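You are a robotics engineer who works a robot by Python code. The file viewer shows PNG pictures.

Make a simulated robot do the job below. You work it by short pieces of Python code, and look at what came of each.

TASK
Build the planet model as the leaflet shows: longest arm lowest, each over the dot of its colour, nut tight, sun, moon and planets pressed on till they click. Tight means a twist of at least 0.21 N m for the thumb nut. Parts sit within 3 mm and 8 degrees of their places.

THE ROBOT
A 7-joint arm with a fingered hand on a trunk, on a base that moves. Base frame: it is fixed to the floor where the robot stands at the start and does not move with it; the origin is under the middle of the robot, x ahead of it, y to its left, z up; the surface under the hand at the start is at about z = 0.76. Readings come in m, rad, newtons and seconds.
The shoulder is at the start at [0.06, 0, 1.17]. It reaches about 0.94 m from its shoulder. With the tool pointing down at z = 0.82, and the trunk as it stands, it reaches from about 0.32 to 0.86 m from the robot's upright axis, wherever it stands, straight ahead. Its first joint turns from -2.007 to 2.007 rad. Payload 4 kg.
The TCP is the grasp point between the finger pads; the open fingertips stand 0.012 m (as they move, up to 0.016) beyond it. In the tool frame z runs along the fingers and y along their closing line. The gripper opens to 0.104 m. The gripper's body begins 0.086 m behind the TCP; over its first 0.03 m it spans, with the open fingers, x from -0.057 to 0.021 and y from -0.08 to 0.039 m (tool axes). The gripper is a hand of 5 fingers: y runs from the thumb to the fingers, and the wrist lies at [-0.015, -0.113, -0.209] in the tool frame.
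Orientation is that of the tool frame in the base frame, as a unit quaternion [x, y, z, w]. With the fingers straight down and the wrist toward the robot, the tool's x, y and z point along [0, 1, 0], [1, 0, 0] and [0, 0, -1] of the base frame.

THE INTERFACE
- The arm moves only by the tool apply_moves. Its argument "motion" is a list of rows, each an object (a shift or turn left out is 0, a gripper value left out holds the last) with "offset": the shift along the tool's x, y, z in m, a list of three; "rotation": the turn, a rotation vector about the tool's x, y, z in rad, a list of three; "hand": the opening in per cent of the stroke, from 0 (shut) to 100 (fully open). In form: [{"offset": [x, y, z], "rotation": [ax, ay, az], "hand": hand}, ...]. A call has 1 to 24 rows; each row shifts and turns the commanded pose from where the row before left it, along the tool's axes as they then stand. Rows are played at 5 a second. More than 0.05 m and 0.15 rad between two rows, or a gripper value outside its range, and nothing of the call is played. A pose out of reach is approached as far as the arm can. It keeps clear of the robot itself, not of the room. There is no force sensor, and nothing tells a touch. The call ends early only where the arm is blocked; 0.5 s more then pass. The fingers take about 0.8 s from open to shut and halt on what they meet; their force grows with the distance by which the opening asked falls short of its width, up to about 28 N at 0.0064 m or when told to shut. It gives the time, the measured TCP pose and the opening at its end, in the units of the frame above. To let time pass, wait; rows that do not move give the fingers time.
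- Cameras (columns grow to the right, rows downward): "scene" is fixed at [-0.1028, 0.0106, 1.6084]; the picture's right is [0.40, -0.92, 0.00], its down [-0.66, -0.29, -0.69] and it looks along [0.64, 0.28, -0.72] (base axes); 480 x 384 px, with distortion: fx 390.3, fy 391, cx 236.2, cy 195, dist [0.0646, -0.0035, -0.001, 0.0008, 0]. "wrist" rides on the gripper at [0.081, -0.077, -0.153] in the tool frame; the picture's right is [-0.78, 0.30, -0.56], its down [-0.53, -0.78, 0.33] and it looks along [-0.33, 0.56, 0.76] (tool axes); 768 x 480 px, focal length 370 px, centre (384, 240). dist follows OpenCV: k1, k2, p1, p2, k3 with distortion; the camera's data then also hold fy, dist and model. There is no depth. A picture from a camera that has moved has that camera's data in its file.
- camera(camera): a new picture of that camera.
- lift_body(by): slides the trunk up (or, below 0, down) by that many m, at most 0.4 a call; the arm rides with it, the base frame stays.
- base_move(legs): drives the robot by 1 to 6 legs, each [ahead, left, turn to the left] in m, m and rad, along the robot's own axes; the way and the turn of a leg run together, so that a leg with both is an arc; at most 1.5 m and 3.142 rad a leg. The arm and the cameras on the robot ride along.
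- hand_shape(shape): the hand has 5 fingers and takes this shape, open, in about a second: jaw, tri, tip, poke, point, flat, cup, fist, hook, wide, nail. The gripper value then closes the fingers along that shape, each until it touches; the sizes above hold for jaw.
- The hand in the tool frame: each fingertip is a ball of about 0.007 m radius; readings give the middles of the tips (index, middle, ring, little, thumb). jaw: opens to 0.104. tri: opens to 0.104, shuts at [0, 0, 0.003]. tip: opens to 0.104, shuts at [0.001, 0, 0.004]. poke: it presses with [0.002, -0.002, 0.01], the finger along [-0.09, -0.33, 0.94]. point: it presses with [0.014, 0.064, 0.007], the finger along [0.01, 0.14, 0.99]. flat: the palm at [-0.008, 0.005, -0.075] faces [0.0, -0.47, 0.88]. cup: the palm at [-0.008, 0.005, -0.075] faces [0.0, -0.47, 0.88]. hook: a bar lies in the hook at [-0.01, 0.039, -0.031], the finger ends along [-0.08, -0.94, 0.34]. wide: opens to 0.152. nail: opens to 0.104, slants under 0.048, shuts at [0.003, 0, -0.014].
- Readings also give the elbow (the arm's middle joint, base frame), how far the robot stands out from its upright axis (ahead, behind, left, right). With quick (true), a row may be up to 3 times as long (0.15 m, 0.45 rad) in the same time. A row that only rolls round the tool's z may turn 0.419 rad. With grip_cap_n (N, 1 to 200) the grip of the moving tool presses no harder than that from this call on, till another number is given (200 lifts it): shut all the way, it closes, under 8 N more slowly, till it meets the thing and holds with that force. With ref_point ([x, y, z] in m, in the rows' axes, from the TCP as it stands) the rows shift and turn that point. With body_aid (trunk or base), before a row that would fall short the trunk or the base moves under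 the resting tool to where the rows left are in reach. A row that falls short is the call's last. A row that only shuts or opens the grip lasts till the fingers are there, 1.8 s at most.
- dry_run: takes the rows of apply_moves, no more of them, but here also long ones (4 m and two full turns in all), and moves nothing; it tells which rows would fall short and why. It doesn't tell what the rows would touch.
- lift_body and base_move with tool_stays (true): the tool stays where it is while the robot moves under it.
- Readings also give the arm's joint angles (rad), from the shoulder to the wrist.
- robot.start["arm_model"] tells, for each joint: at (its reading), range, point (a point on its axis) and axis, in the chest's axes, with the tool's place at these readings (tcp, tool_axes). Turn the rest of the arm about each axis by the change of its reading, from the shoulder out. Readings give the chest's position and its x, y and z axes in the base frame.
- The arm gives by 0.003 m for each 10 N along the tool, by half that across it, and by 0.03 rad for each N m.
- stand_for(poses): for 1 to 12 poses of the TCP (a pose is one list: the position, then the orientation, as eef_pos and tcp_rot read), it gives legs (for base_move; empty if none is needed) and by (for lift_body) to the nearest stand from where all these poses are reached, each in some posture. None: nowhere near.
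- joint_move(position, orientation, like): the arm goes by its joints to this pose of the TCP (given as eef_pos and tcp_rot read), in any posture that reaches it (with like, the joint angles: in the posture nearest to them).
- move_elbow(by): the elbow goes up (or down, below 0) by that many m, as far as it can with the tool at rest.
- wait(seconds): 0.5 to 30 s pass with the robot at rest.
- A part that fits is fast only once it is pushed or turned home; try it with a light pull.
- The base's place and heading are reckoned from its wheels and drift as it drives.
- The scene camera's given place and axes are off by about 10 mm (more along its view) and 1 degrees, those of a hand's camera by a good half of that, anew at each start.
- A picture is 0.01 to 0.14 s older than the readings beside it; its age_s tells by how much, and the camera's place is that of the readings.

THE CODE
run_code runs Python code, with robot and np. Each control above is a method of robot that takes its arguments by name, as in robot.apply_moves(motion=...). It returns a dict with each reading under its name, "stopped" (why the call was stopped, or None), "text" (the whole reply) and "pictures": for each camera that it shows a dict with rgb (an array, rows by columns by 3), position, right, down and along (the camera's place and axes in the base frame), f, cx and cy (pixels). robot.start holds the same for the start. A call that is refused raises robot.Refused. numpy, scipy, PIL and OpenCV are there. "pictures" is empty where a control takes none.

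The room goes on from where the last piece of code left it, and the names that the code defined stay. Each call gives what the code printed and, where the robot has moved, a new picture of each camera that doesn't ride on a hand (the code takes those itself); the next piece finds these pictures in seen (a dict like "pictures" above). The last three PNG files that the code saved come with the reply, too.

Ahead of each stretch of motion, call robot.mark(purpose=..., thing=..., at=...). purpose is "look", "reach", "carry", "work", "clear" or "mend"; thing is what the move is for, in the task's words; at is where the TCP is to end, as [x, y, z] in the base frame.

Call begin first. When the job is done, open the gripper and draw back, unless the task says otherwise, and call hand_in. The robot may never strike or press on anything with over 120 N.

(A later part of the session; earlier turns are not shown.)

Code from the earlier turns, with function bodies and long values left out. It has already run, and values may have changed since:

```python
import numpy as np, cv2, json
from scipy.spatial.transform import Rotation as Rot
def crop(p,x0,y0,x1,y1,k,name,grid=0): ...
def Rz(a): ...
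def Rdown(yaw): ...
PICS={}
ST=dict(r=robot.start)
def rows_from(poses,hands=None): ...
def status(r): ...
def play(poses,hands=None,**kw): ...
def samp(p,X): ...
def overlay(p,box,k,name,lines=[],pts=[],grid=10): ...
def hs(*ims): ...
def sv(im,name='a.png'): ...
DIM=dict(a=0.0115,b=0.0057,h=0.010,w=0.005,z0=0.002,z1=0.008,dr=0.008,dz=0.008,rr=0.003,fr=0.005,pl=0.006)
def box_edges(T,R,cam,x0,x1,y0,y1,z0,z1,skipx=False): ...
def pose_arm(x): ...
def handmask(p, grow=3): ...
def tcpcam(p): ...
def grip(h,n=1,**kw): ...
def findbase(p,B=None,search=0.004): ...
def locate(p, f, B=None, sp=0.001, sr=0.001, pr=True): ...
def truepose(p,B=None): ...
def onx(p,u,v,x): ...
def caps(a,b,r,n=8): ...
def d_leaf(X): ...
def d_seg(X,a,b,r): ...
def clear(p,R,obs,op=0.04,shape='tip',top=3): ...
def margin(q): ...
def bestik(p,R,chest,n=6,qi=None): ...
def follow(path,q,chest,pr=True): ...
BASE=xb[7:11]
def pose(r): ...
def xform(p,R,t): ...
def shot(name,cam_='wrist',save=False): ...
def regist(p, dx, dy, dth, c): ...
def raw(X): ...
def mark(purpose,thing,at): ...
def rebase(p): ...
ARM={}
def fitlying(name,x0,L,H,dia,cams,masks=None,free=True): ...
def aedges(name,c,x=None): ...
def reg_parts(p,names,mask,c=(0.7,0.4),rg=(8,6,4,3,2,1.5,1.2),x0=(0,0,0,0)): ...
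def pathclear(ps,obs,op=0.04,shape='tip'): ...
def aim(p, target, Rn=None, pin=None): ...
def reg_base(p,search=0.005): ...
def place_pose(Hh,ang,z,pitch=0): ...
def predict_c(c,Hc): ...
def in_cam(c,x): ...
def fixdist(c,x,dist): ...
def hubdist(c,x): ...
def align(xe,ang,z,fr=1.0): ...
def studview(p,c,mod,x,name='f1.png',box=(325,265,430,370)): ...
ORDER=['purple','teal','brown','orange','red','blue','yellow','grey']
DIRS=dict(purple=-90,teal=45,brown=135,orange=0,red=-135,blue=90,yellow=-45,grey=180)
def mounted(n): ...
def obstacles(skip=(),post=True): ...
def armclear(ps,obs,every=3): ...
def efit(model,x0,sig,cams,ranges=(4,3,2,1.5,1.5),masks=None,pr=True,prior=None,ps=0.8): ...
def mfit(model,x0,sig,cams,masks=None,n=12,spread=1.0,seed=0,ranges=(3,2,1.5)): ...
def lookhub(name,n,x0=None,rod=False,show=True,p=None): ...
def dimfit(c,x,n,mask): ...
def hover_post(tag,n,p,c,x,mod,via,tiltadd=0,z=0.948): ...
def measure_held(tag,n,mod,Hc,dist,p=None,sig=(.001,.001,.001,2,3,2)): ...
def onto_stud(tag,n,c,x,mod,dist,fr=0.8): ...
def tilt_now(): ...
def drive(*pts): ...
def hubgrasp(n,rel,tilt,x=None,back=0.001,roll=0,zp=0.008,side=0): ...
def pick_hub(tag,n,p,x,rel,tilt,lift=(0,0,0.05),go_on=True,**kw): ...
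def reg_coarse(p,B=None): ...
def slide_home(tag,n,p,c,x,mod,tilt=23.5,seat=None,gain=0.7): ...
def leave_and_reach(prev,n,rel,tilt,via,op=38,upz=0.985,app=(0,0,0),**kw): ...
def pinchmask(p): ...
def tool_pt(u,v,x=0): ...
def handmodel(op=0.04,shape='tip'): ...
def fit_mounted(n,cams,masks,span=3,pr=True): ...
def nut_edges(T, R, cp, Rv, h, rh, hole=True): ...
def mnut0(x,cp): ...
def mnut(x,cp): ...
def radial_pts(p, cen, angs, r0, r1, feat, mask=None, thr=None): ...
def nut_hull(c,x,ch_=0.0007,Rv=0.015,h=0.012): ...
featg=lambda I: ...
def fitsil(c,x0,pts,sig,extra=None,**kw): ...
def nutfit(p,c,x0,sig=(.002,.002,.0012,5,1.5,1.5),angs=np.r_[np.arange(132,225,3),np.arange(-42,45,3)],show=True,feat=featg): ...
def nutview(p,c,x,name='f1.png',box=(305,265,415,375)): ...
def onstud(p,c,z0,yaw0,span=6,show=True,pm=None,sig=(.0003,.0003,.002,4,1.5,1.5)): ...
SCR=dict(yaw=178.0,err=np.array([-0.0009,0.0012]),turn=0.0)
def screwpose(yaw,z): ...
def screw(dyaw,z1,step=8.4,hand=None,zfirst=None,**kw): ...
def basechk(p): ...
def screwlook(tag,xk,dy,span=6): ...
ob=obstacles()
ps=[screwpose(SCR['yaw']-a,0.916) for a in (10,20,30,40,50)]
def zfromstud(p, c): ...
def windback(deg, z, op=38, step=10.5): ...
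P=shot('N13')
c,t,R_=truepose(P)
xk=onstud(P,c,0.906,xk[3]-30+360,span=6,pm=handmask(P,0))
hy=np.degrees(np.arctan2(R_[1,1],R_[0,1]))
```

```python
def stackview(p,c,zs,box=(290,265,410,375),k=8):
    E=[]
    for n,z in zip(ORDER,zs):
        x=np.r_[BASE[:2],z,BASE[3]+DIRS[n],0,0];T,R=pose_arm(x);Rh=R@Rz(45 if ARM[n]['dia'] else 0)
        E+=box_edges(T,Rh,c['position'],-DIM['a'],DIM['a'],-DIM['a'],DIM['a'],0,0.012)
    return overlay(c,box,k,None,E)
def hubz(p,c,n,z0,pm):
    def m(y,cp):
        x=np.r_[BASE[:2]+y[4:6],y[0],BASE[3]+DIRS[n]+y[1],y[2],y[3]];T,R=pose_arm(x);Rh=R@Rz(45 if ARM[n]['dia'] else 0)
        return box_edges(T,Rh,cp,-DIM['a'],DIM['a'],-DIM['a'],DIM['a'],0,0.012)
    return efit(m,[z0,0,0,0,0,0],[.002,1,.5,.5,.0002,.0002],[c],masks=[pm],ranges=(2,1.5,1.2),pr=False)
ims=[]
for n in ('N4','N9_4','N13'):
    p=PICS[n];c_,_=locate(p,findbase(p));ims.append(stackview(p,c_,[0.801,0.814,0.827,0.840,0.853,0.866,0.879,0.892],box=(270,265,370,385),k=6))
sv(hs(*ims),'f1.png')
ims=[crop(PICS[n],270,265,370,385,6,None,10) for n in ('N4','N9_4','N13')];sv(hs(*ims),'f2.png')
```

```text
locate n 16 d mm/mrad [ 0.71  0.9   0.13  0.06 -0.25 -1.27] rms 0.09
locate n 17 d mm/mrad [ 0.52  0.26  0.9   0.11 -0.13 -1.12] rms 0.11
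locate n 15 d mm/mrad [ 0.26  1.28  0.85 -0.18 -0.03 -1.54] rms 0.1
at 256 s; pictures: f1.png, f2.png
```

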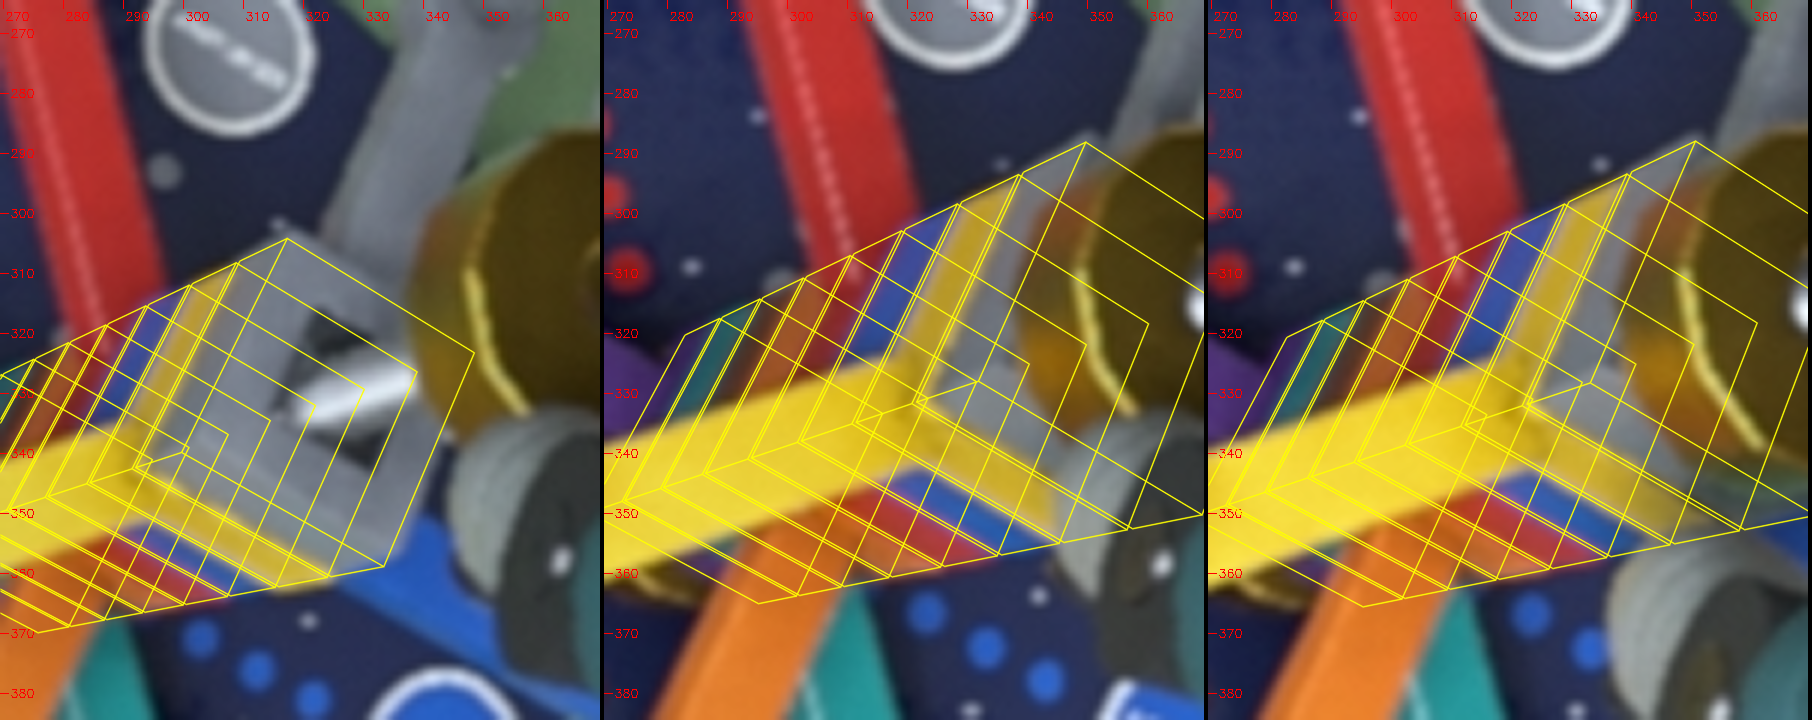

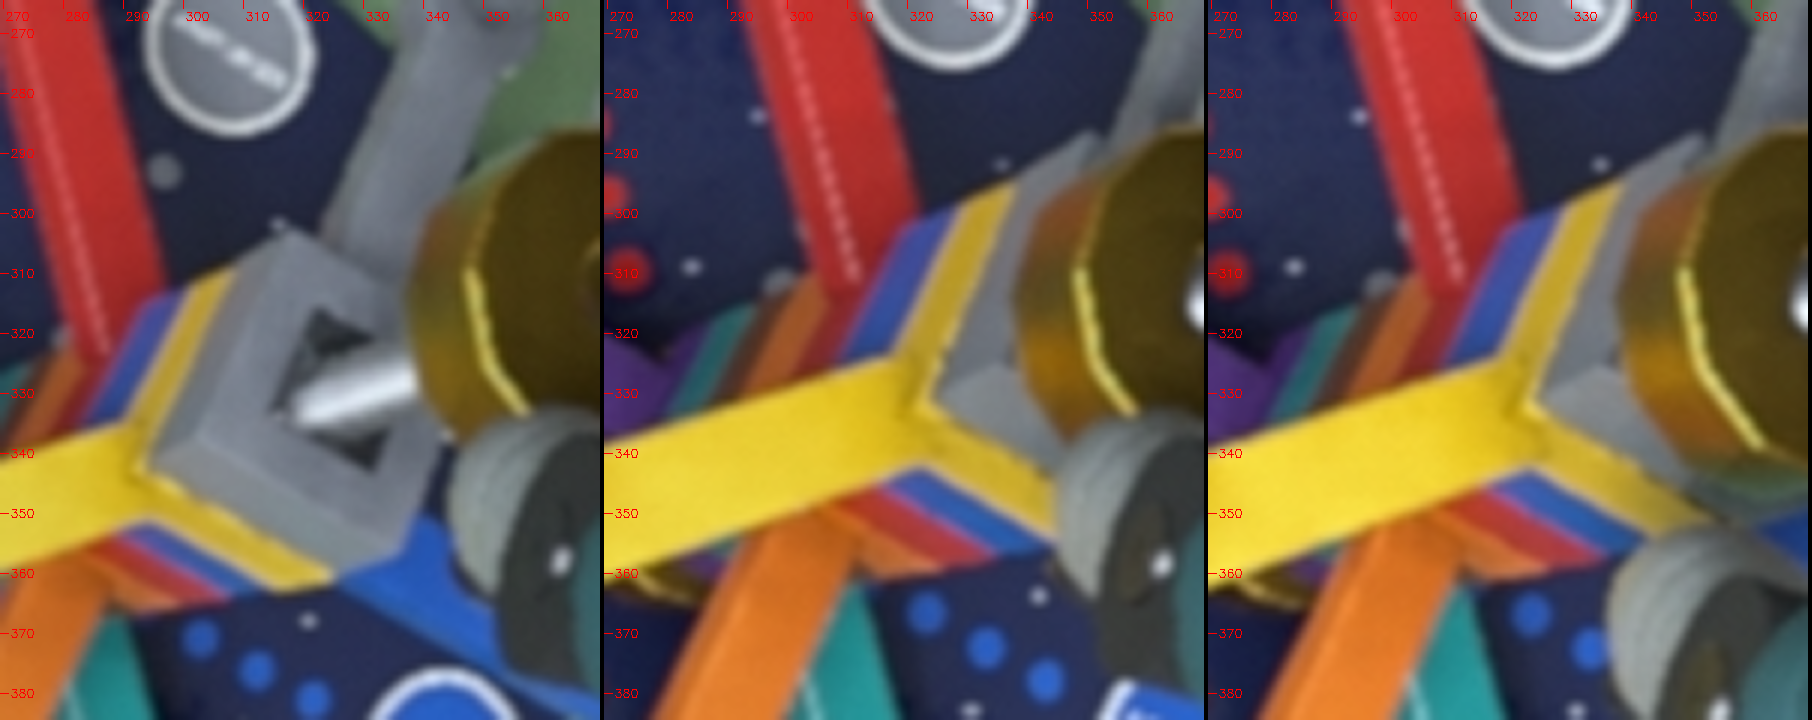

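```python
def tstep(tag,dy,z,xk):
    screw(dy,z)
    P=shot(tag);b=basechk(P);c,t,R_=truepose(P);xk=onstud(P,c,xk[2]-0.0001,xk[3]+dy+4,span=9,sig=(.0003,.0003,.001,6,1,1))
    hy=np.degrees(np.arctan2(R_[1,1],R_[0,1]));ft=ST['r']['fingertips'];nh=(xk[3]-hy-10)%30+10
    ye=np.degrees(Rot.from_matrix(pose(ST['r'])[1]@ST['R'].T).as_rotvec()[2]);tp,tR=tcpcam(P);yc=np.degrees(Rot.from_matrix(tR@ST['R'].T).as_rotvec()[2])
    print('>>',tag,'yaw',SCR['yaw'],'base rot',round(b[2],2),'hand lag',round(ye,2),round(yc,2),round((hy-SCR['yaw']+180)%360-180,2),'nut-hand',round(nh,1),'z',round(xk[2],4),round(zfromstud(P,c)[0],4),ft[0],ft[4],ST['r']['gripper_width'])
    return P,xk,b[2],nh
grip(0);print(ST['r']['fingertips'])
for k in range(4):
    P,xk,br,nh=tstep('N14_%d'%k,-42,0.9140-0.00015*k,xk)
    if abs(br)>1 or nh>25: break
```

```text
t 257.7 pos [0.5165 0.3039 0.9156] err mm [-1.8  0.9 -0.4] rot err deg [-0.   -0.16 -0.27] w 0.0209 stop None q [-0.58  0.96 -0.53  1.55 -2.62 -1.44 -0.12]
[[0.0012, 0.0171, 0.0041], [-0.0073, -0.0036, -0.0548], [-0.025, -0.0067, -0.0621], [-0.0364, -0.0091, -0.0677], [-0.0005, -0.0193, 0.0029]]
t 259.3 pos [0.5192 0.3042 0.9165] err mm [0.5 1.3 2.5] rot err deg [-0.11 -0.04  0.01] w 0.0215 stop None q [-0.48  0.92 -0.57  1.67 -2.25 -1.37  0.24]
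N14_0 cam-cmd mm [-1.7 -0.2  1.7] deg [-0.18 -0.15  0.08]
locate n 14 d mm/mrad [ 0.99  1.14 -0.08  0.32 -0.18 -0.4 ] rms 0.08
  true-cmd mm [-0.6  1.   1.7] true [0.5181 0.3039 0.9157]
nut on stud [   0.5172    0.3037    0.9058 -164.2702   -0.4738    0.9761] [34, 33, 33, 33]
>> N14_0 yaw 136.0 base rot 0.03 hand lag 0.01 0.08 0.06 nut-hand 29.7 z 0.9058 0.917 [0.0013, 0.0177, 0.0039] [0.0, -0.018, 0.0023] 0.0215
at 259 s; pictures: scene, f1.png
```

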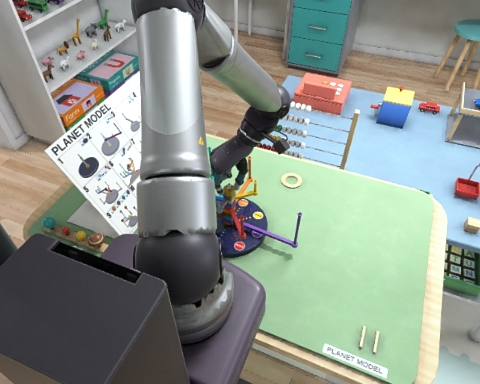

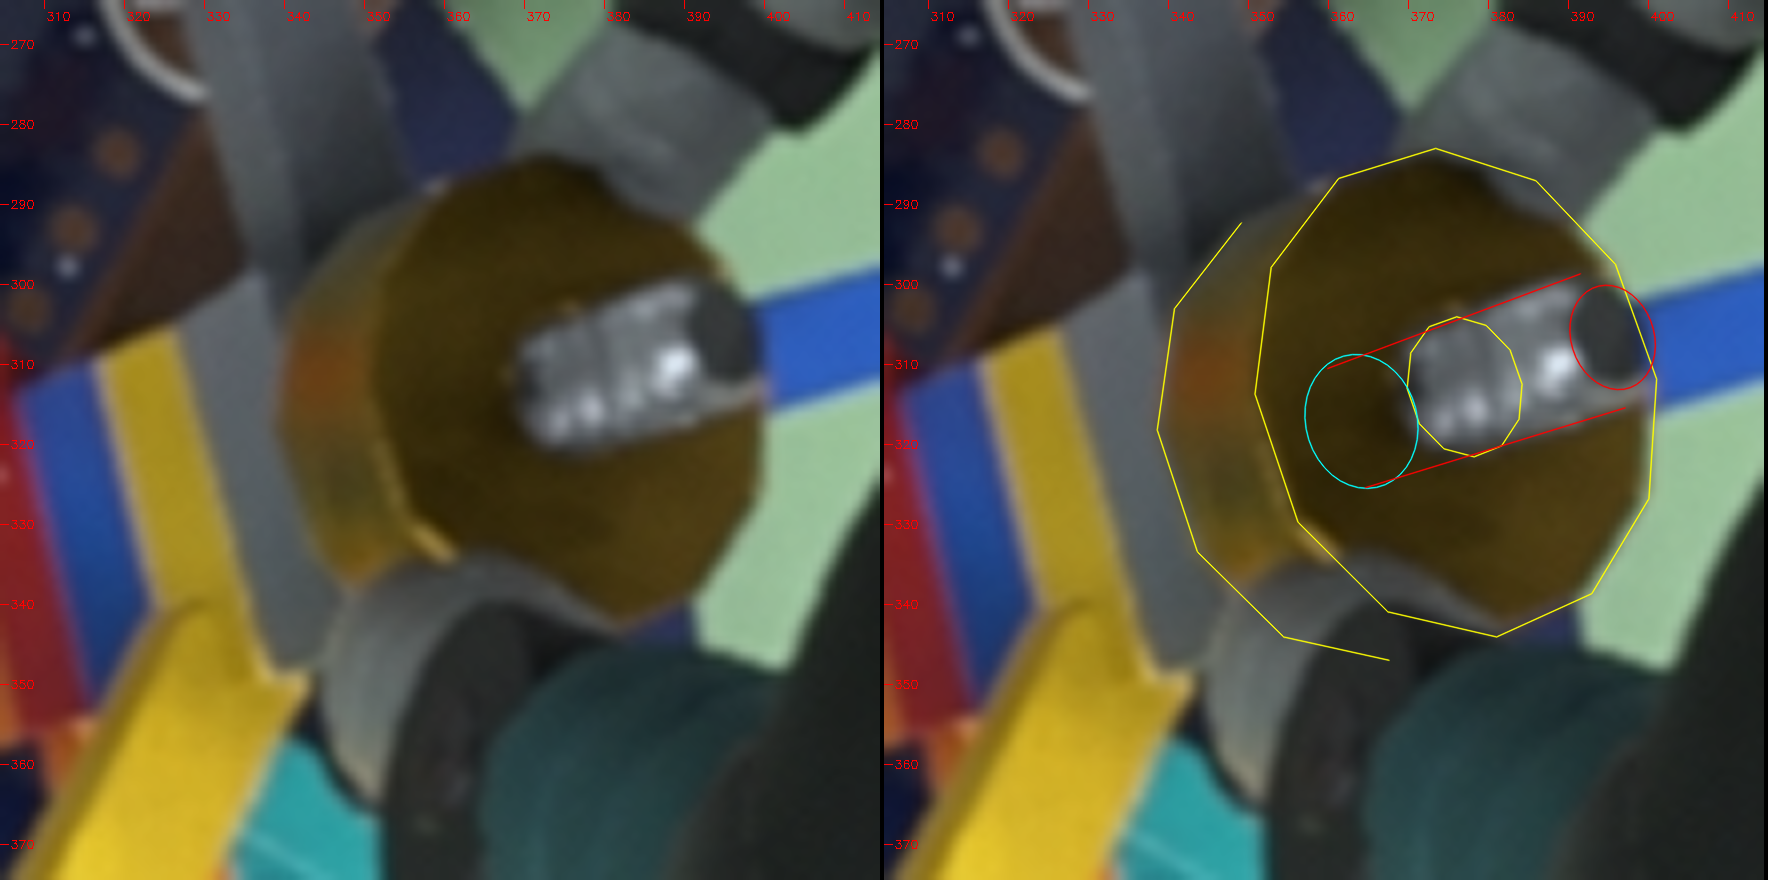

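```python
nh0=nh
for k in range(1,5):
    P,xk,br,nh=tstep('N14_%d'%k,-42,0.9140-0.00015*k,xk)
    if abs(br)>1 or abs(nh-nh0)>4: break
```

```text
t 260.9 pos [0.5192 0.3039 0.9161] err mm [0.3 1.4 2.2] rot err deg [-0.24  0.22  0.01] w 0.0215 stop None q [-0.45  0.83 -0.6   1.92 -1.86 -1.15  0.51]
N14_1 cam-cmd mm [-0.5  0.7  1.1] deg [-0.34  0.05  0.02]
locate n 15 d mm/mrad [-0.18  0.13  0.34  0.34 -0.15  0.87] rms 0.17
  true-cmd mm [-0.7  1.   1.5] true [0.5182 0.3035 0.9153]
nut on stud [   0.5173    0.3036    0.9054 -205.0881    0.058    -0.069 ] [31, 30, 30, 30]
>> N14_1 yaw 94.0 base rot -0.06 hand lag 0.01 0.02 0.07 nut-hand 30.8 z 0.9054 0.917 [0.0009, 0.0176, 0.0044] [0.0016, -0.0183, 0.0018] 0.0215
t 262.5 pos [0.5184 0.3033 0.9147] err mm [-0.3  1.2  1. ] rot err deg [0.18 0.18 0.19] w 0.0214 stop None q [-0.5   0.71 -0.57  2.19 -1.32 -0.83  0.68]
N14_2 cam-cmd mm [-1.8 -0.   1. ] deg [-0.07  0.23  0.21]
locate n 14 d mm/mrad [ 0.71  0.55  0.51  0.31 -0.27 -0.4 ] rms 0.13
  true-cmd mm [-1.   0.5  1.6] true [0.5177 0.3026 0.9153]
nut on stud [   0.5173    0.3036    0.9053 -247.7551    0.0291   -0.0454] [30, 30, 30, 30]
>> N14_2 yaw 52.0 base rot 0.04 hand lag 0.19 0.21 0.19 nut-hand 30.1 z 0.9053 0.9186 [0.0009, 0.0176, 0.0044] [0.0011, -0.0179, 0.0017] 0.0214
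t 264.2 pos [0.5163 0.3022 0.9155] err mm [-2.1  0.3  1.9] rot err deg [ 0.15  0.18 -0.18] w 0.0223 stop None q [-0.78  0.67 -0.61  2.33 -0.5  -0.48  0.77]
N14_3 cam-cmd mm [-0.8 -0.5  0.7] deg [0.08 0.26 0.11]
locate n 9 d mm/mrad [-0.2   0.15  0.79 -0.09  0.07  0.52] rms 0.15
  true-cmd mm [-0.9 -0.3  1.4] true [0.5175 0.3016 0.915 ]
nut on stud [   0.5175    0.3035    0.9053 -289.0828   -0.3559    1.0371] [44, 44, 44, 44]
>> N14_3 yaw 10.0 base rot -0.05 hand lag -0.18 0.11 0.14 nut-hand 30.8 z 0.9053 0.914 [0.0017, 0.0181, 0.0038] [0.0002, -0.019, 0.002] 0.0223
t 265.9 pos [0.5168 0.3036 0.9146] err mm [-1.2  1.7  1.2] rot err deg [ 0.17 -0.3  -0.1 ] w 0.022 stop None q [-1.25  0.85 -0.86  2.23  0.2   0.02  1.04]
N14_4 cam-cmd mm [-0.5 -0.5  1.4] deg [ 0.15 -0.11  0.06]
locate n 12 d mm/mrad [-0.87  1.37 -0.16 -0.32 -0.17  0.23] rms 0.14
  true-cmd mm [-1.3  0.8  1.2] true [0.5167 0.3028 0.9146]
nut on stud [   0.5173    0.3034    0.9049 -331.8107   -0.2089    0.0497] [35, 35, 35, 35]
>> N14_4 yaw -32.0 base rot -0.01 hand lag -0.1 0.06 0.07 nut-hand 30.1 z 0.9049 0.918 [-0.0006, 0.0176, 0.0027] [0.0002, -0.019, 0.002] 0.022
at 266 s; pictures: scene, f1.png
```

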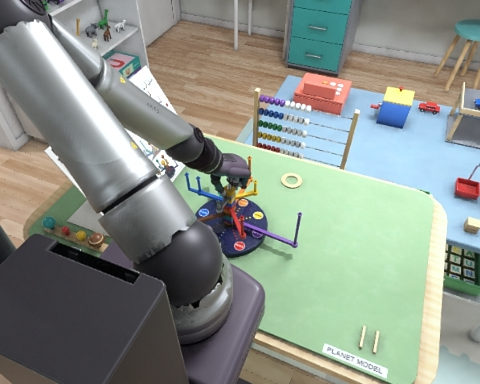

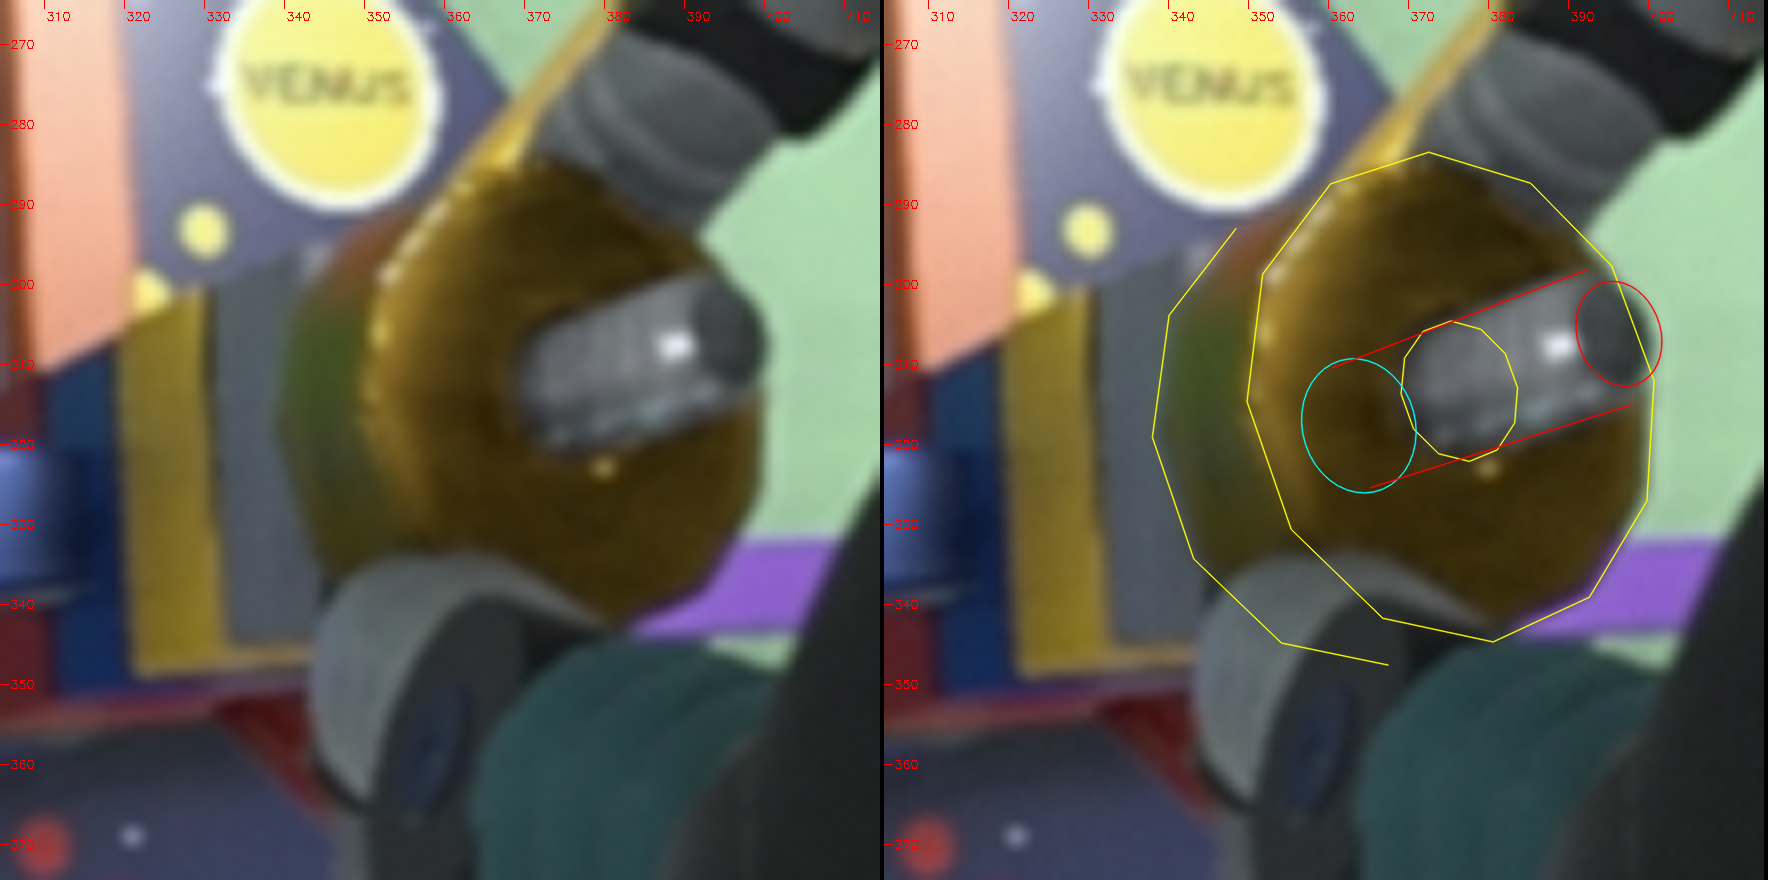

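```python
for k in range(5,8):
    P,xk,br,nh=tstep('N14_%d'%k,-40,0.9136-0.00015*k,xk)
    if abs(br)>1 or abs(nh-nh0)>4: break
```

```text
t 267.5 pos [0.5168 0.3039 0.9144] err mm [-0.9  1.6  1.5] rot err deg [-0.02  0.11 -0.05] w 0.0215 stop None q [-1.36  1.07 -1.03  1.98  0.39  0.66  1.51]
N14_5 cam-cmd mm [0.7 0.2 1.5] deg [ 0.05  0.07 -0.02]
locate n 17 d mm/mrad [-1.81  0.83  0.33  0.27  0.34  1.87] rms 0.1
  true-cmd mm [-0.9  1.   1.9] true [0.5168 0.3033 0.9147]
nut on stud [   0.5173    0.3034    0.9049 -370.5619    0.3181   -0.2256] [43, 43, 43, 43]
>> N14_5 yaw -72.0 base rot -0.13 hand lag -0.05 -0.02 0.09 nut-hand 31.4 z 0.9049 0.9162 [-0.0006, 0.0176, 0.0027] [0.0004, -0.0186, 0.0017] 0.0215
t 269.0 pos [0.5168 0.3043 0.9143] err mm [-0.9  1.6  1.6] rot err deg [-0.13 -0.09 -0.26] w 0.0215 stop None q [-1.22  1.19 -1.07  1.73  0.52  1.2   1.95]
N14_6 cam-cmd mm [-1.4  0.3  1.8] deg [ 0.04 -0.06 -0.15]
locate n 12 d mm/mrad [0.04 1.16 0.29 0.08 0.16 0.48] rms 0.15
  true-cmd mm [-1.4  1.5  2.1] true [0.5163 0.3042 0.9148]
nut on stud [   0.5171    0.3037    0.905  -407.7623   -1.5848    1.2988] [42, 42, 42, 41]
>> N14_6 yaw -112.0 base rot -0.05 hand lag -0.26 -0.15 -0.12 nut-hand 34.4 z 0.905 0.9158 [0.0012, 0.0167, 0.0036] [0.0004, -0.0186, 0.0017] 0.0215
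at 269 s; pictures: scene, f1.png
```

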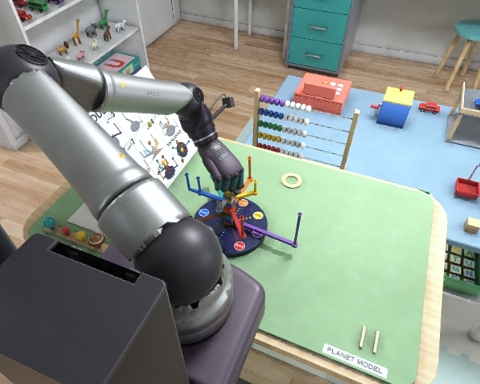

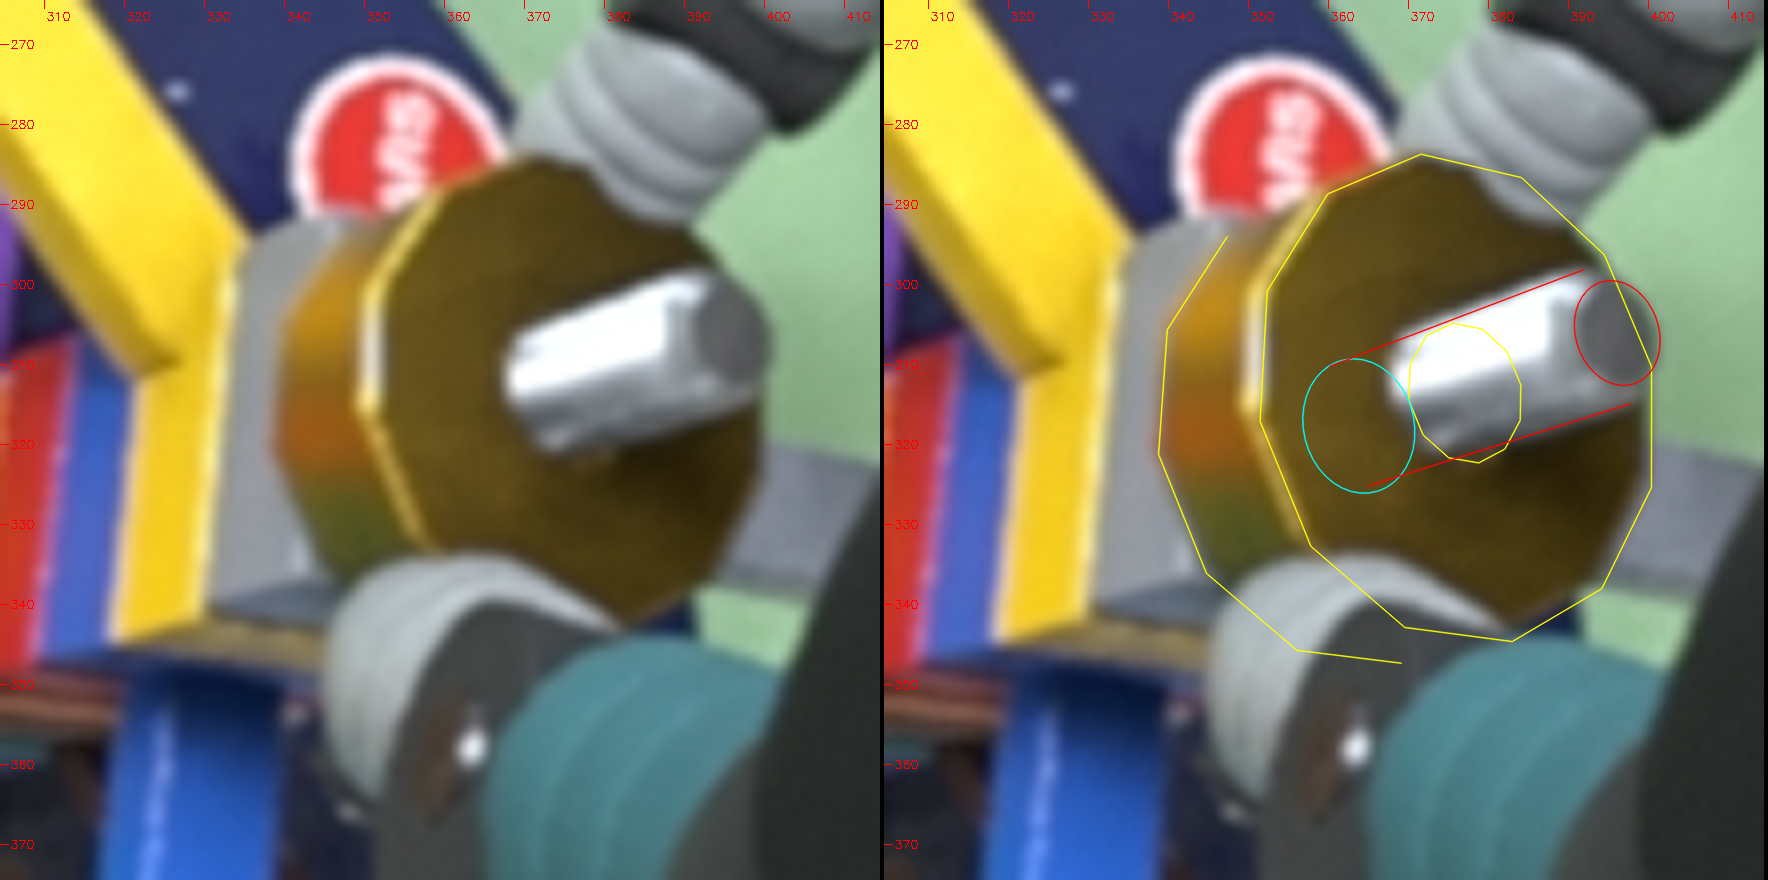

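```python
SCR['err']=np.array([-0.0011,0.0012])
for k in range(7,10):
    nhp=nh
    P,xk,br,nh=tstep('N14_%d'%k,-22,0.9126,xk)
    if abs(br)>1 or abs(nh-nhp)>4: break
```

```text
t 270.3 pos [0.5168 0.3044 0.9145] err mm [-1.1  1.6  1.9] rot err deg [ 0.13  0.32 -0.05] w 0.0215 stop None q [-1.1   1.22 -1.07  1.62  0.61  1.42  2.18]
N14_7 cam-cmd mm [-1.5  0.7  1.4] deg [0.21 0.26 0.08]
locate n 12 d mm/mrad [ 0.25  0.54  0.78  0.2  -0.14  0.34] rms 0.11
  true-cmd mm [-1.2  1.2  2.2] true [0.5167 0.304  0.9148]
nut on stud [   0.5171    0.3036    0.9049 -431.6137   -1.1786    1.5666] [42, 42, 42, 41]
>> N14_7 yaw -134.0 base rot -0.03 hand lag -0.05 0.08 0.1 nut-hand 32.3 z 0.9049 0.9157 [0.0012, 0.0167, 0.0036] [0.0004, -0.0186, 0.0017] 0.0215
t 271.4 pos [0.5171 0.3038 0.9145] err mm [-1.   0.9  1.9] rot err deg [-0.1   0.06  0.24] w 0.0226 stop None q [-0.99  1.25 -1.08  1.56  0.75  1.58  2.43]
N14_8 cam-cmd mm [-1.1  0.2  1.8] deg [-0.18  0.07  0.3 ]
locate n 13 d mm/mrad [-0.07  0.59  0.49  0.75 -0.12  0.72] rms 0.11
  true-cmd mm [-1.2  0.8  2.3] true [0.517  0.3037 0.9149]
nut on stud [   0.5171    0.3036    0.9051 -451.4307   -1.0816    1.4805] [43, 43, 43, 42]
>> N14_8 yaw -156.0 base rot -0.06 hand lag 0.24 0.3 0.34 nut-hand 34.2 z 0.9051 0.9157 [0.0, 0.0173, 0.004] [-0.0013, -0.0204, 0.0029] 0.0226
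t 272.6 pos [0.5185 0.3038 0.9142] err mm [0.1 0.9 1.6] rot err deg [0.16 0.   0.11] w 0.0216 stop None q [-0.89  1.25 -1.06  1.54  0.89  1.68  2.69]
N14_9 cam-cmd mm [-1.2  0.1  2.2] deg [0.22 0.05 0.11]
locate n 18 d mm/mrad [ 0.51  1.13 -0.09  0.19 -0.31  0.73] rms 0.11
  true-cmd mm [-0.7  1.2  2.1] true [0.5177 0.3041 0.9147]
nut on stud [   0.5172    0.3036    0.9052 -474.3467   -0.8833    1.1018] [38, 37, 37, 37]
>> N14_9 yaw -178.0 base rot -0.06 hand lag 0.11 0.11 0.15 nut-hand 33.5 z 0.9052 0.9156 [0.0, 0.0173, 0.004] [0.0001, -0.0177, 0.0025] 0.0216
at 273 s; pictures: scene, f1.png
```

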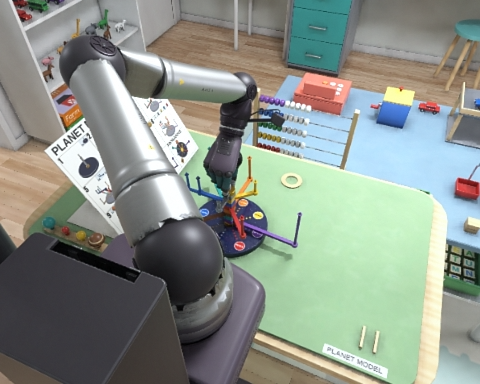

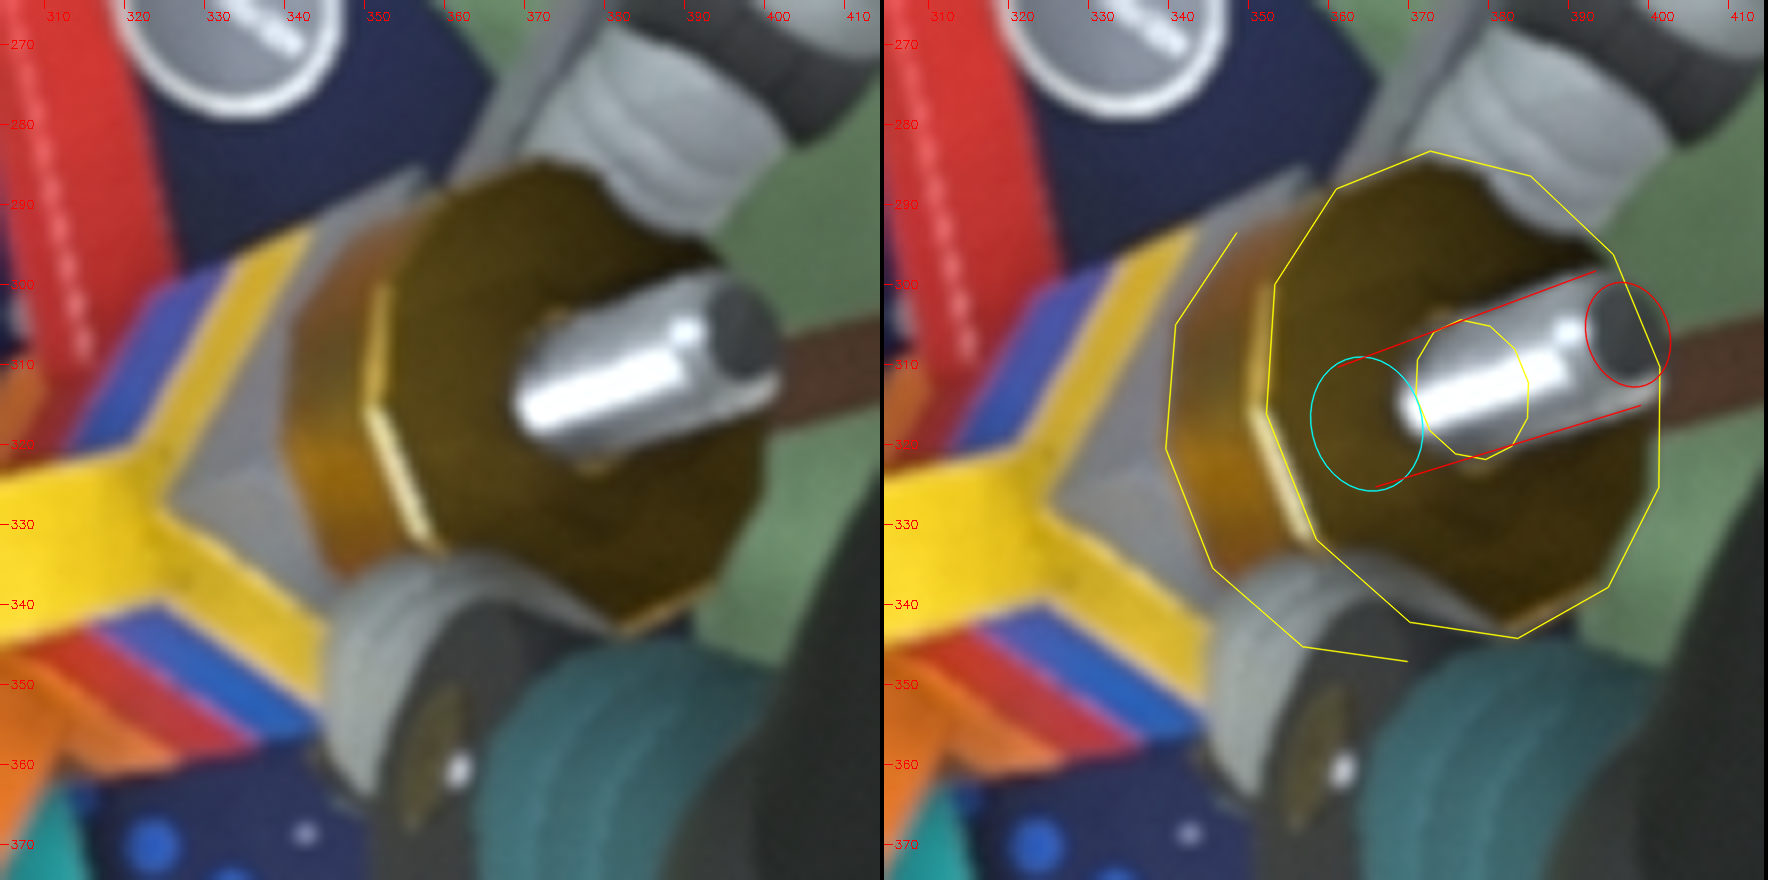

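```python
SCR['err']=np.array([-0.0010,0.0011])
windback(348.5,0.9150)
P=shot('N15');c,t,R_=truepose(P)
xk=onstud(P,c,0.9048,xk[3]+720,span=6,pm=handmask(P,0),show=False);hy=np.degrees(np.arctan2(R_[1,1],R_[0,1]))
print('nut in tool',(R_.T@(xk[:3]-t)*1e3).round(1),'nut-hand',round((xk[3]-hy)%30,1),zfromstud(P,c),basechk(P))
assert np.abs((R_.T@(xk[:3]-t))[:2]).max()<0.002
grip(0);P=shot('N15b');c,t,R_=truepose(P);xk=onstud(P,c,0.9048,xk[3],span=12);hy=np.degrees(np.arctan2(R_[1,1],R_[0,1]));nh=(xk[3]-hy-10)%30+10;print(nh,ST['r']['fingertips'])
```

```text
t 274.1 pos [0.5187 0.3033 0.9144] err mm [0.3 0.4 1.8] rot err deg [0.16 0.   0.11] w 0.0407 stop None q [-0.89  1.25 -1.06  1.54  0.89  1.68  2.68]
t 282.6 pos [0.5177 0.3049 0.9167] err mm [-0.7  1.9  1.7] rot err deg [ 0.07 -0.09 -0.15] w 0.0406 stop None q [-0.51  0.94 -0.46  1.56 -2.61 -1.42 -0.01]
N15 cam-cmd mm [-1.5  1.3  1.8] deg [ 0.09 -0.13  0.03]
locate n 13 d mm/mrad [ 0.47  0.41 -0.47 -0.24 -0.26 -1.3 ] rms 0.1
  true-cmd mm [-0.9  1.7  1.3] true [0.5175 0.3048 0.9163]
nut on stud [  0.5172   0.3037   0.905  247.8074  -0.9342   2.013 ] [57, 56, 56, 51]
nut in tool [ 1.1  0.1 11.3] nut-hand 17.4 (np.float64(0.9157999999999994), array([0.9188, 0.9186, 0.9158, 0.9158, 0.9155, 0.9154, 0.9154])) [-0.0007 -0.0004  0.0924  0.0005]
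t 284.2 pos [0.518  0.3046 0.917 ] err mm [-0.4  1.6  2. ] rot err deg [ 0.07 -0.09 -0.15] w 0.02 stop None q [-0.51  0.94 -0.46  1.56 -2.61 -1.42 -0.01]
N15b cam-cmd mm [-1.3  1.   2.1] deg [ 0.09 -0.07 -0.06]
locate n 15 d mm/mrad [ 0.52  0.28 -0.46  0.14 -0.28 -0.92] rms 0.11
  true-cmd mm [-0.6  1.3  1.6] true [0.5178 0.3044 0.9166]
nut on stud [  0.5173   0.3037   0.905  246.1904  -1.8758   1.0378] [43, 43, 42, 42]
15.798780759254015 [[-0.0004, 0.0185, 0.0034], [-0.0087, -0.0041, -0.0537], [-0.0255, -0.0068, -0.0619], [-0.036, -0.0077, -0.0669], [-0.0003, -0.0192, 0.0027]]
at 284 s; pictures: scene, f1.png
```

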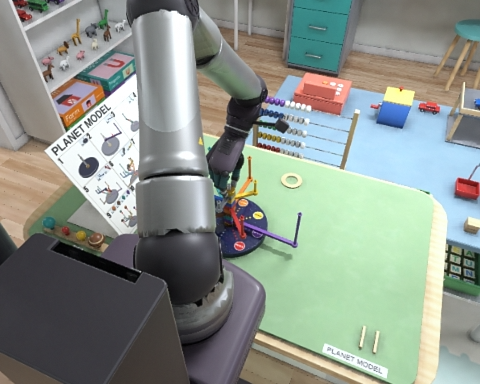

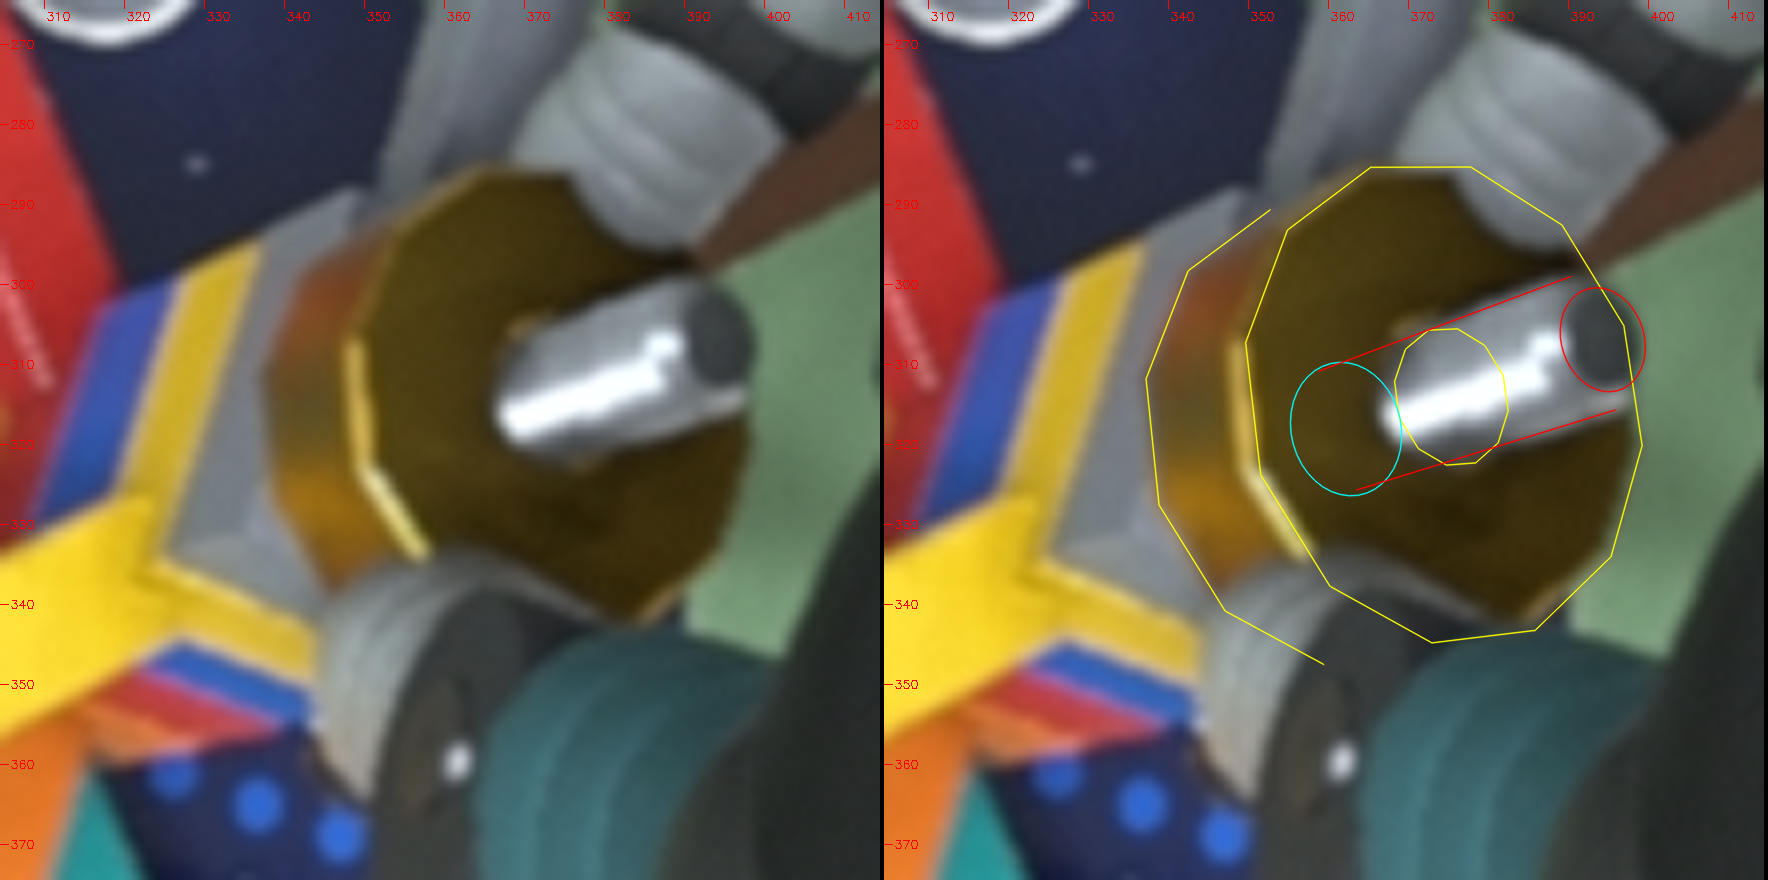

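```python
SCR['err']=np.array([-0.0008,0.0011])
for k in range(8):
    nhp=nh
    P,xk,br,nh=tstep('N16_%d'%k,-40,0.9125-0.00012*k,xk)
    if abs(br)>1 or abs((nh-nhp+15)%30-15)>4: break
```

```text
t 285.8 pos [0.519  0.3035 0.916 ] err mm [0.5 0.7 3.5] rot err deg [ 0.18  0.19 -0.37] w 0.0202 stop None q [-0.41  0.89 -0.5   1.7  -2.25 -1.32  0.31]
N16_0 cam-cmd mm [-0.6  0.4  4.3] deg [ 0.07  0.15 -0.3 ]
locate n 15 d mm/mrad [ 0.12  0.35 -0.96  0.04 -0.31  0.84] rms 0.09
  true-cmd mm [-0.5  0.8  3.4] true [0.518  0.3037 0.9159]
nut on stud [  0.5171   0.3037   0.9048 206.4721  -0.5824   0.4838] [34, 33, 33, 33]
>> N16_0 yaw 130.5 base rot -0.06 hand lag -0.37 -0.3 -0.25 nut-hand 16.2 z 0.9048 0.9156 [0.0014, 0.0177, 0.0032] [-0.0002, -0.0181, 0.0021] 0.0202
t 287.3 pos [0.5187 0.3035 0.9155] err mm [0.  1.1 3.1] rot err deg [ 0.34  0.   -0.27] w 0.02 stop None q [-0.38  0.79 -0.52  1.95 -1.85 -1.08  0.54]
N16_1 cam-cmd mm [-0.2  1.   3.4] deg [ 0.29  0.09 -0.32]
locate n 14 d mm/mrad [ 0.29 -0.59 -0.08 -0.1  -0.56  1.19] rms 0.1
  true-cmd mm [0.1 0.5 3.3] true [0.5188 0.3029 0.9157]
nut on stud [  0.5173   0.3036   0.9045 165.5618   0.0182  -0.0414] [29, 28, 28, 28]
>> N16_1 yaw 90.5 base rot -0.09 hand lag -0.27 -0.32 -0.25 nut-hand 15.3 z 0.9045 0.9159 [0.0014, 0.0177, 0.0032] [0.0017, -0.0177, 0.0026] 0.02
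t 288.8 pos [0.5184 0.3033 0.9153] err mm [-0.1  1.2  3. ] rot err deg [ 0.51  0.06 -0.38] w 0.02 stop None q [-0.43  0.68 -0.48  2.2  -1.29 -0.76  0.66]
N16_2 cam-cmd mm [-0.1  1.5  3.1] deg [ 0.36  0.   -0.31]
locate n 14 d mm/mrad [-0.04 -0.94  0.   -0.2  -0.06  0.25] rms 0.13
  true-cmd mm [-0.2  0.6  3.1] true [0.5184 0.3026 0.9154]
nut on stud [  0.5173   0.3036   0.9041 127.0024  -0.2577   0.0736] [32, 32, 32, 32]
>> N16_2 yaw 50.5 base rot -0.02 hand lag -0.38 -0.31 -0.3 nut-hand 16.8 z 0.9041 0.9169 [0.0006, 0.0167, 0.004] [0.0006, -0.019, 0.0034] 0.02
t 290.3 pos [0.518  0.3034 0.9152] err mm [-0.2  1.5  3.1] rot err deg [ 0.59 -0.19 -0.43] w 0.0199 stop None q [-0.71  0.65 -0.53  2.33 -0.44 -0.48  0.67]
N16_3 cam-cmd mm [-0.2 -0.   2.8] deg [ 0.51 -0.13 -0.34]
locate n 8 d mm/mrad [-0.29  0.41  0.11  0.1   0.14  1.55] rms 0.15
  true-cmd mm [-0.5  0.5  2.9] true [0.5177 0.3024 0.915 ]
nut on stud [ 0.5175  0.3036  0.9042 86.4955 -0.7584  0.5136] [40, 40, 40, 39]
>> N16_3 yaw 10.5 base rot -0.17 hand lag -0.43 -0.34 -0.25 nut-hand 16.2 z 0.9042 0.9167 [0.0006, 0.0167, 0.004] [0.0006, -0.019, 0.0034] 0.0199
t 291.8 pos [0.5167 0.3025 0.9154] err mm [-1.1  0.6  3.4] rot err deg [ 0.37 -0.18 -0.24] w 0.0198 stop None q [-1.22  0.83 -0.84  2.24  0.26 -0.02  0.92]
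N16_4 cam-cmd mm [0.  0.8 2.6] deg [ 0.47 -0.1  -0.1 ]
locate n 14 d mm/mrad [-0.85 -0.58  0.67 -0.55  0.27 -0.28] rms 0.14
  true-cmd mm [-0.9  0.1  3.4] true [0.5169 0.302  0.9154]
nut on stud [ 0.5174  0.3034  0.9043 48.1826 -0.1148  0.6411] [34, 34, 34, 34]
>> N16_4 yaw -29.5 base rot 0.03 hand lag -0.24 -0.1 -0.12 nut-hand 17.8 z 0.9043 0.9172 [0.0006, 0.0167, 0.004] [0.0006, -0.019, 0.0034] 0.0198
t 293.3 pos [0.518  0.303  0.9146] err mm [0.5 0.8 2.7] rot err deg [-0.18 -0.27 -0.35] w 0.0198 stop None q [-1.4   1.12 -1.08  2.    0.49  0.65  1.4 ]
N16_5 cam-cmd mm [-0.4  0.3  3.1] deg [ 0.03 -0.14 -0.31]
locate n 18 d mm/mrad [-0.67  0.36 -0.02  0.17  0.08  1.95] rms 0.21
  true-cmd mm [-0.9  0.6  3.1] true [0.5167 0.3029 0.915 ]
nut on stud [ 0.5174  0.3035  0.9038  7.1556  0.6928 -0.059 ] [40, 40, 40, 40]
>> N16_5 yaw -69.5 base rot -0.14 hand lag -0.35 -0.31 -0.2 nut-hand 16.9 z 0.9038 0.9152 [-0.0005, 0.0172, 0.004] [0.0006, -0.019, 0.0034] 0.0198
t 294.8 pos [0.5175 0.3033 0.9146] err mm [-0.   0.7  2.8] rot err deg [-0.13 -0.09 -0.42] w 0.0198 stop None q [-1.25  1.24 -1.13  1.74  0.58  1.2   1.87]
N16_6 cam-cmd mm [-0.8  1.4  2. ] deg [ 0.09 -0.14 -0.31]
locate n 13 d mm/mrad [-0.61 -0.56  1.23 -0.38  0.42  0.21] rms 0.12
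  true-cmd mm [-1.4  0.8  3.3] true [0.5161 0.3034 0.9151]
nut on stud [  0.5171   0.3037   0.9039 -35.3706  -1.7322   0.9124] [42, 41, 41, 40]
>> N16_6 yaw -109.5 base rot -0.02 hand lag -0.42 -0.31 -0.3 nut-hand 14.4 z 0.9039 0.9147 [-0.0005, 0.0172, 0.004] [0.0006, -0.019, 0.0034] 0.0198
t 296.3 pos [0.5164 0.3037 0.9154] err mm [-1.4  0.7  3.7] rot err deg [-0.04  0.16 -0.09] w 0.0198 stop None q [-1.04  1.28 -1.13  1.57  0.75  1.57  2.33]
N16_7 cam-cmd mm [-0.8  0.7  3.8] deg [ 0.08  0.05 -0.27]
locate n 13 d mm/mrad [-0.57  0.53 -0.37  0.24  0.03  1.09] rms 0.11
  true-cmd mm [-1.4  1.1  3.4] true [0.5164 0.3041 0.9151]
nut on stud [  0.5172   0.3035   0.9037 -76.0237  -1.3147   1.1855] [41, 41, 41, 40]
>> N16_7 yaw -149.5 base rot -0.08 hand lag -0.09 -0.27 -0.21 nut-hand 13.7 z 0.9037 0.9141 [-0.0005, 0.0172, 0.004] [0.0006, -0.019, 0.0034] 0.0198
at 296 s; pictures: scene, f1.png
```

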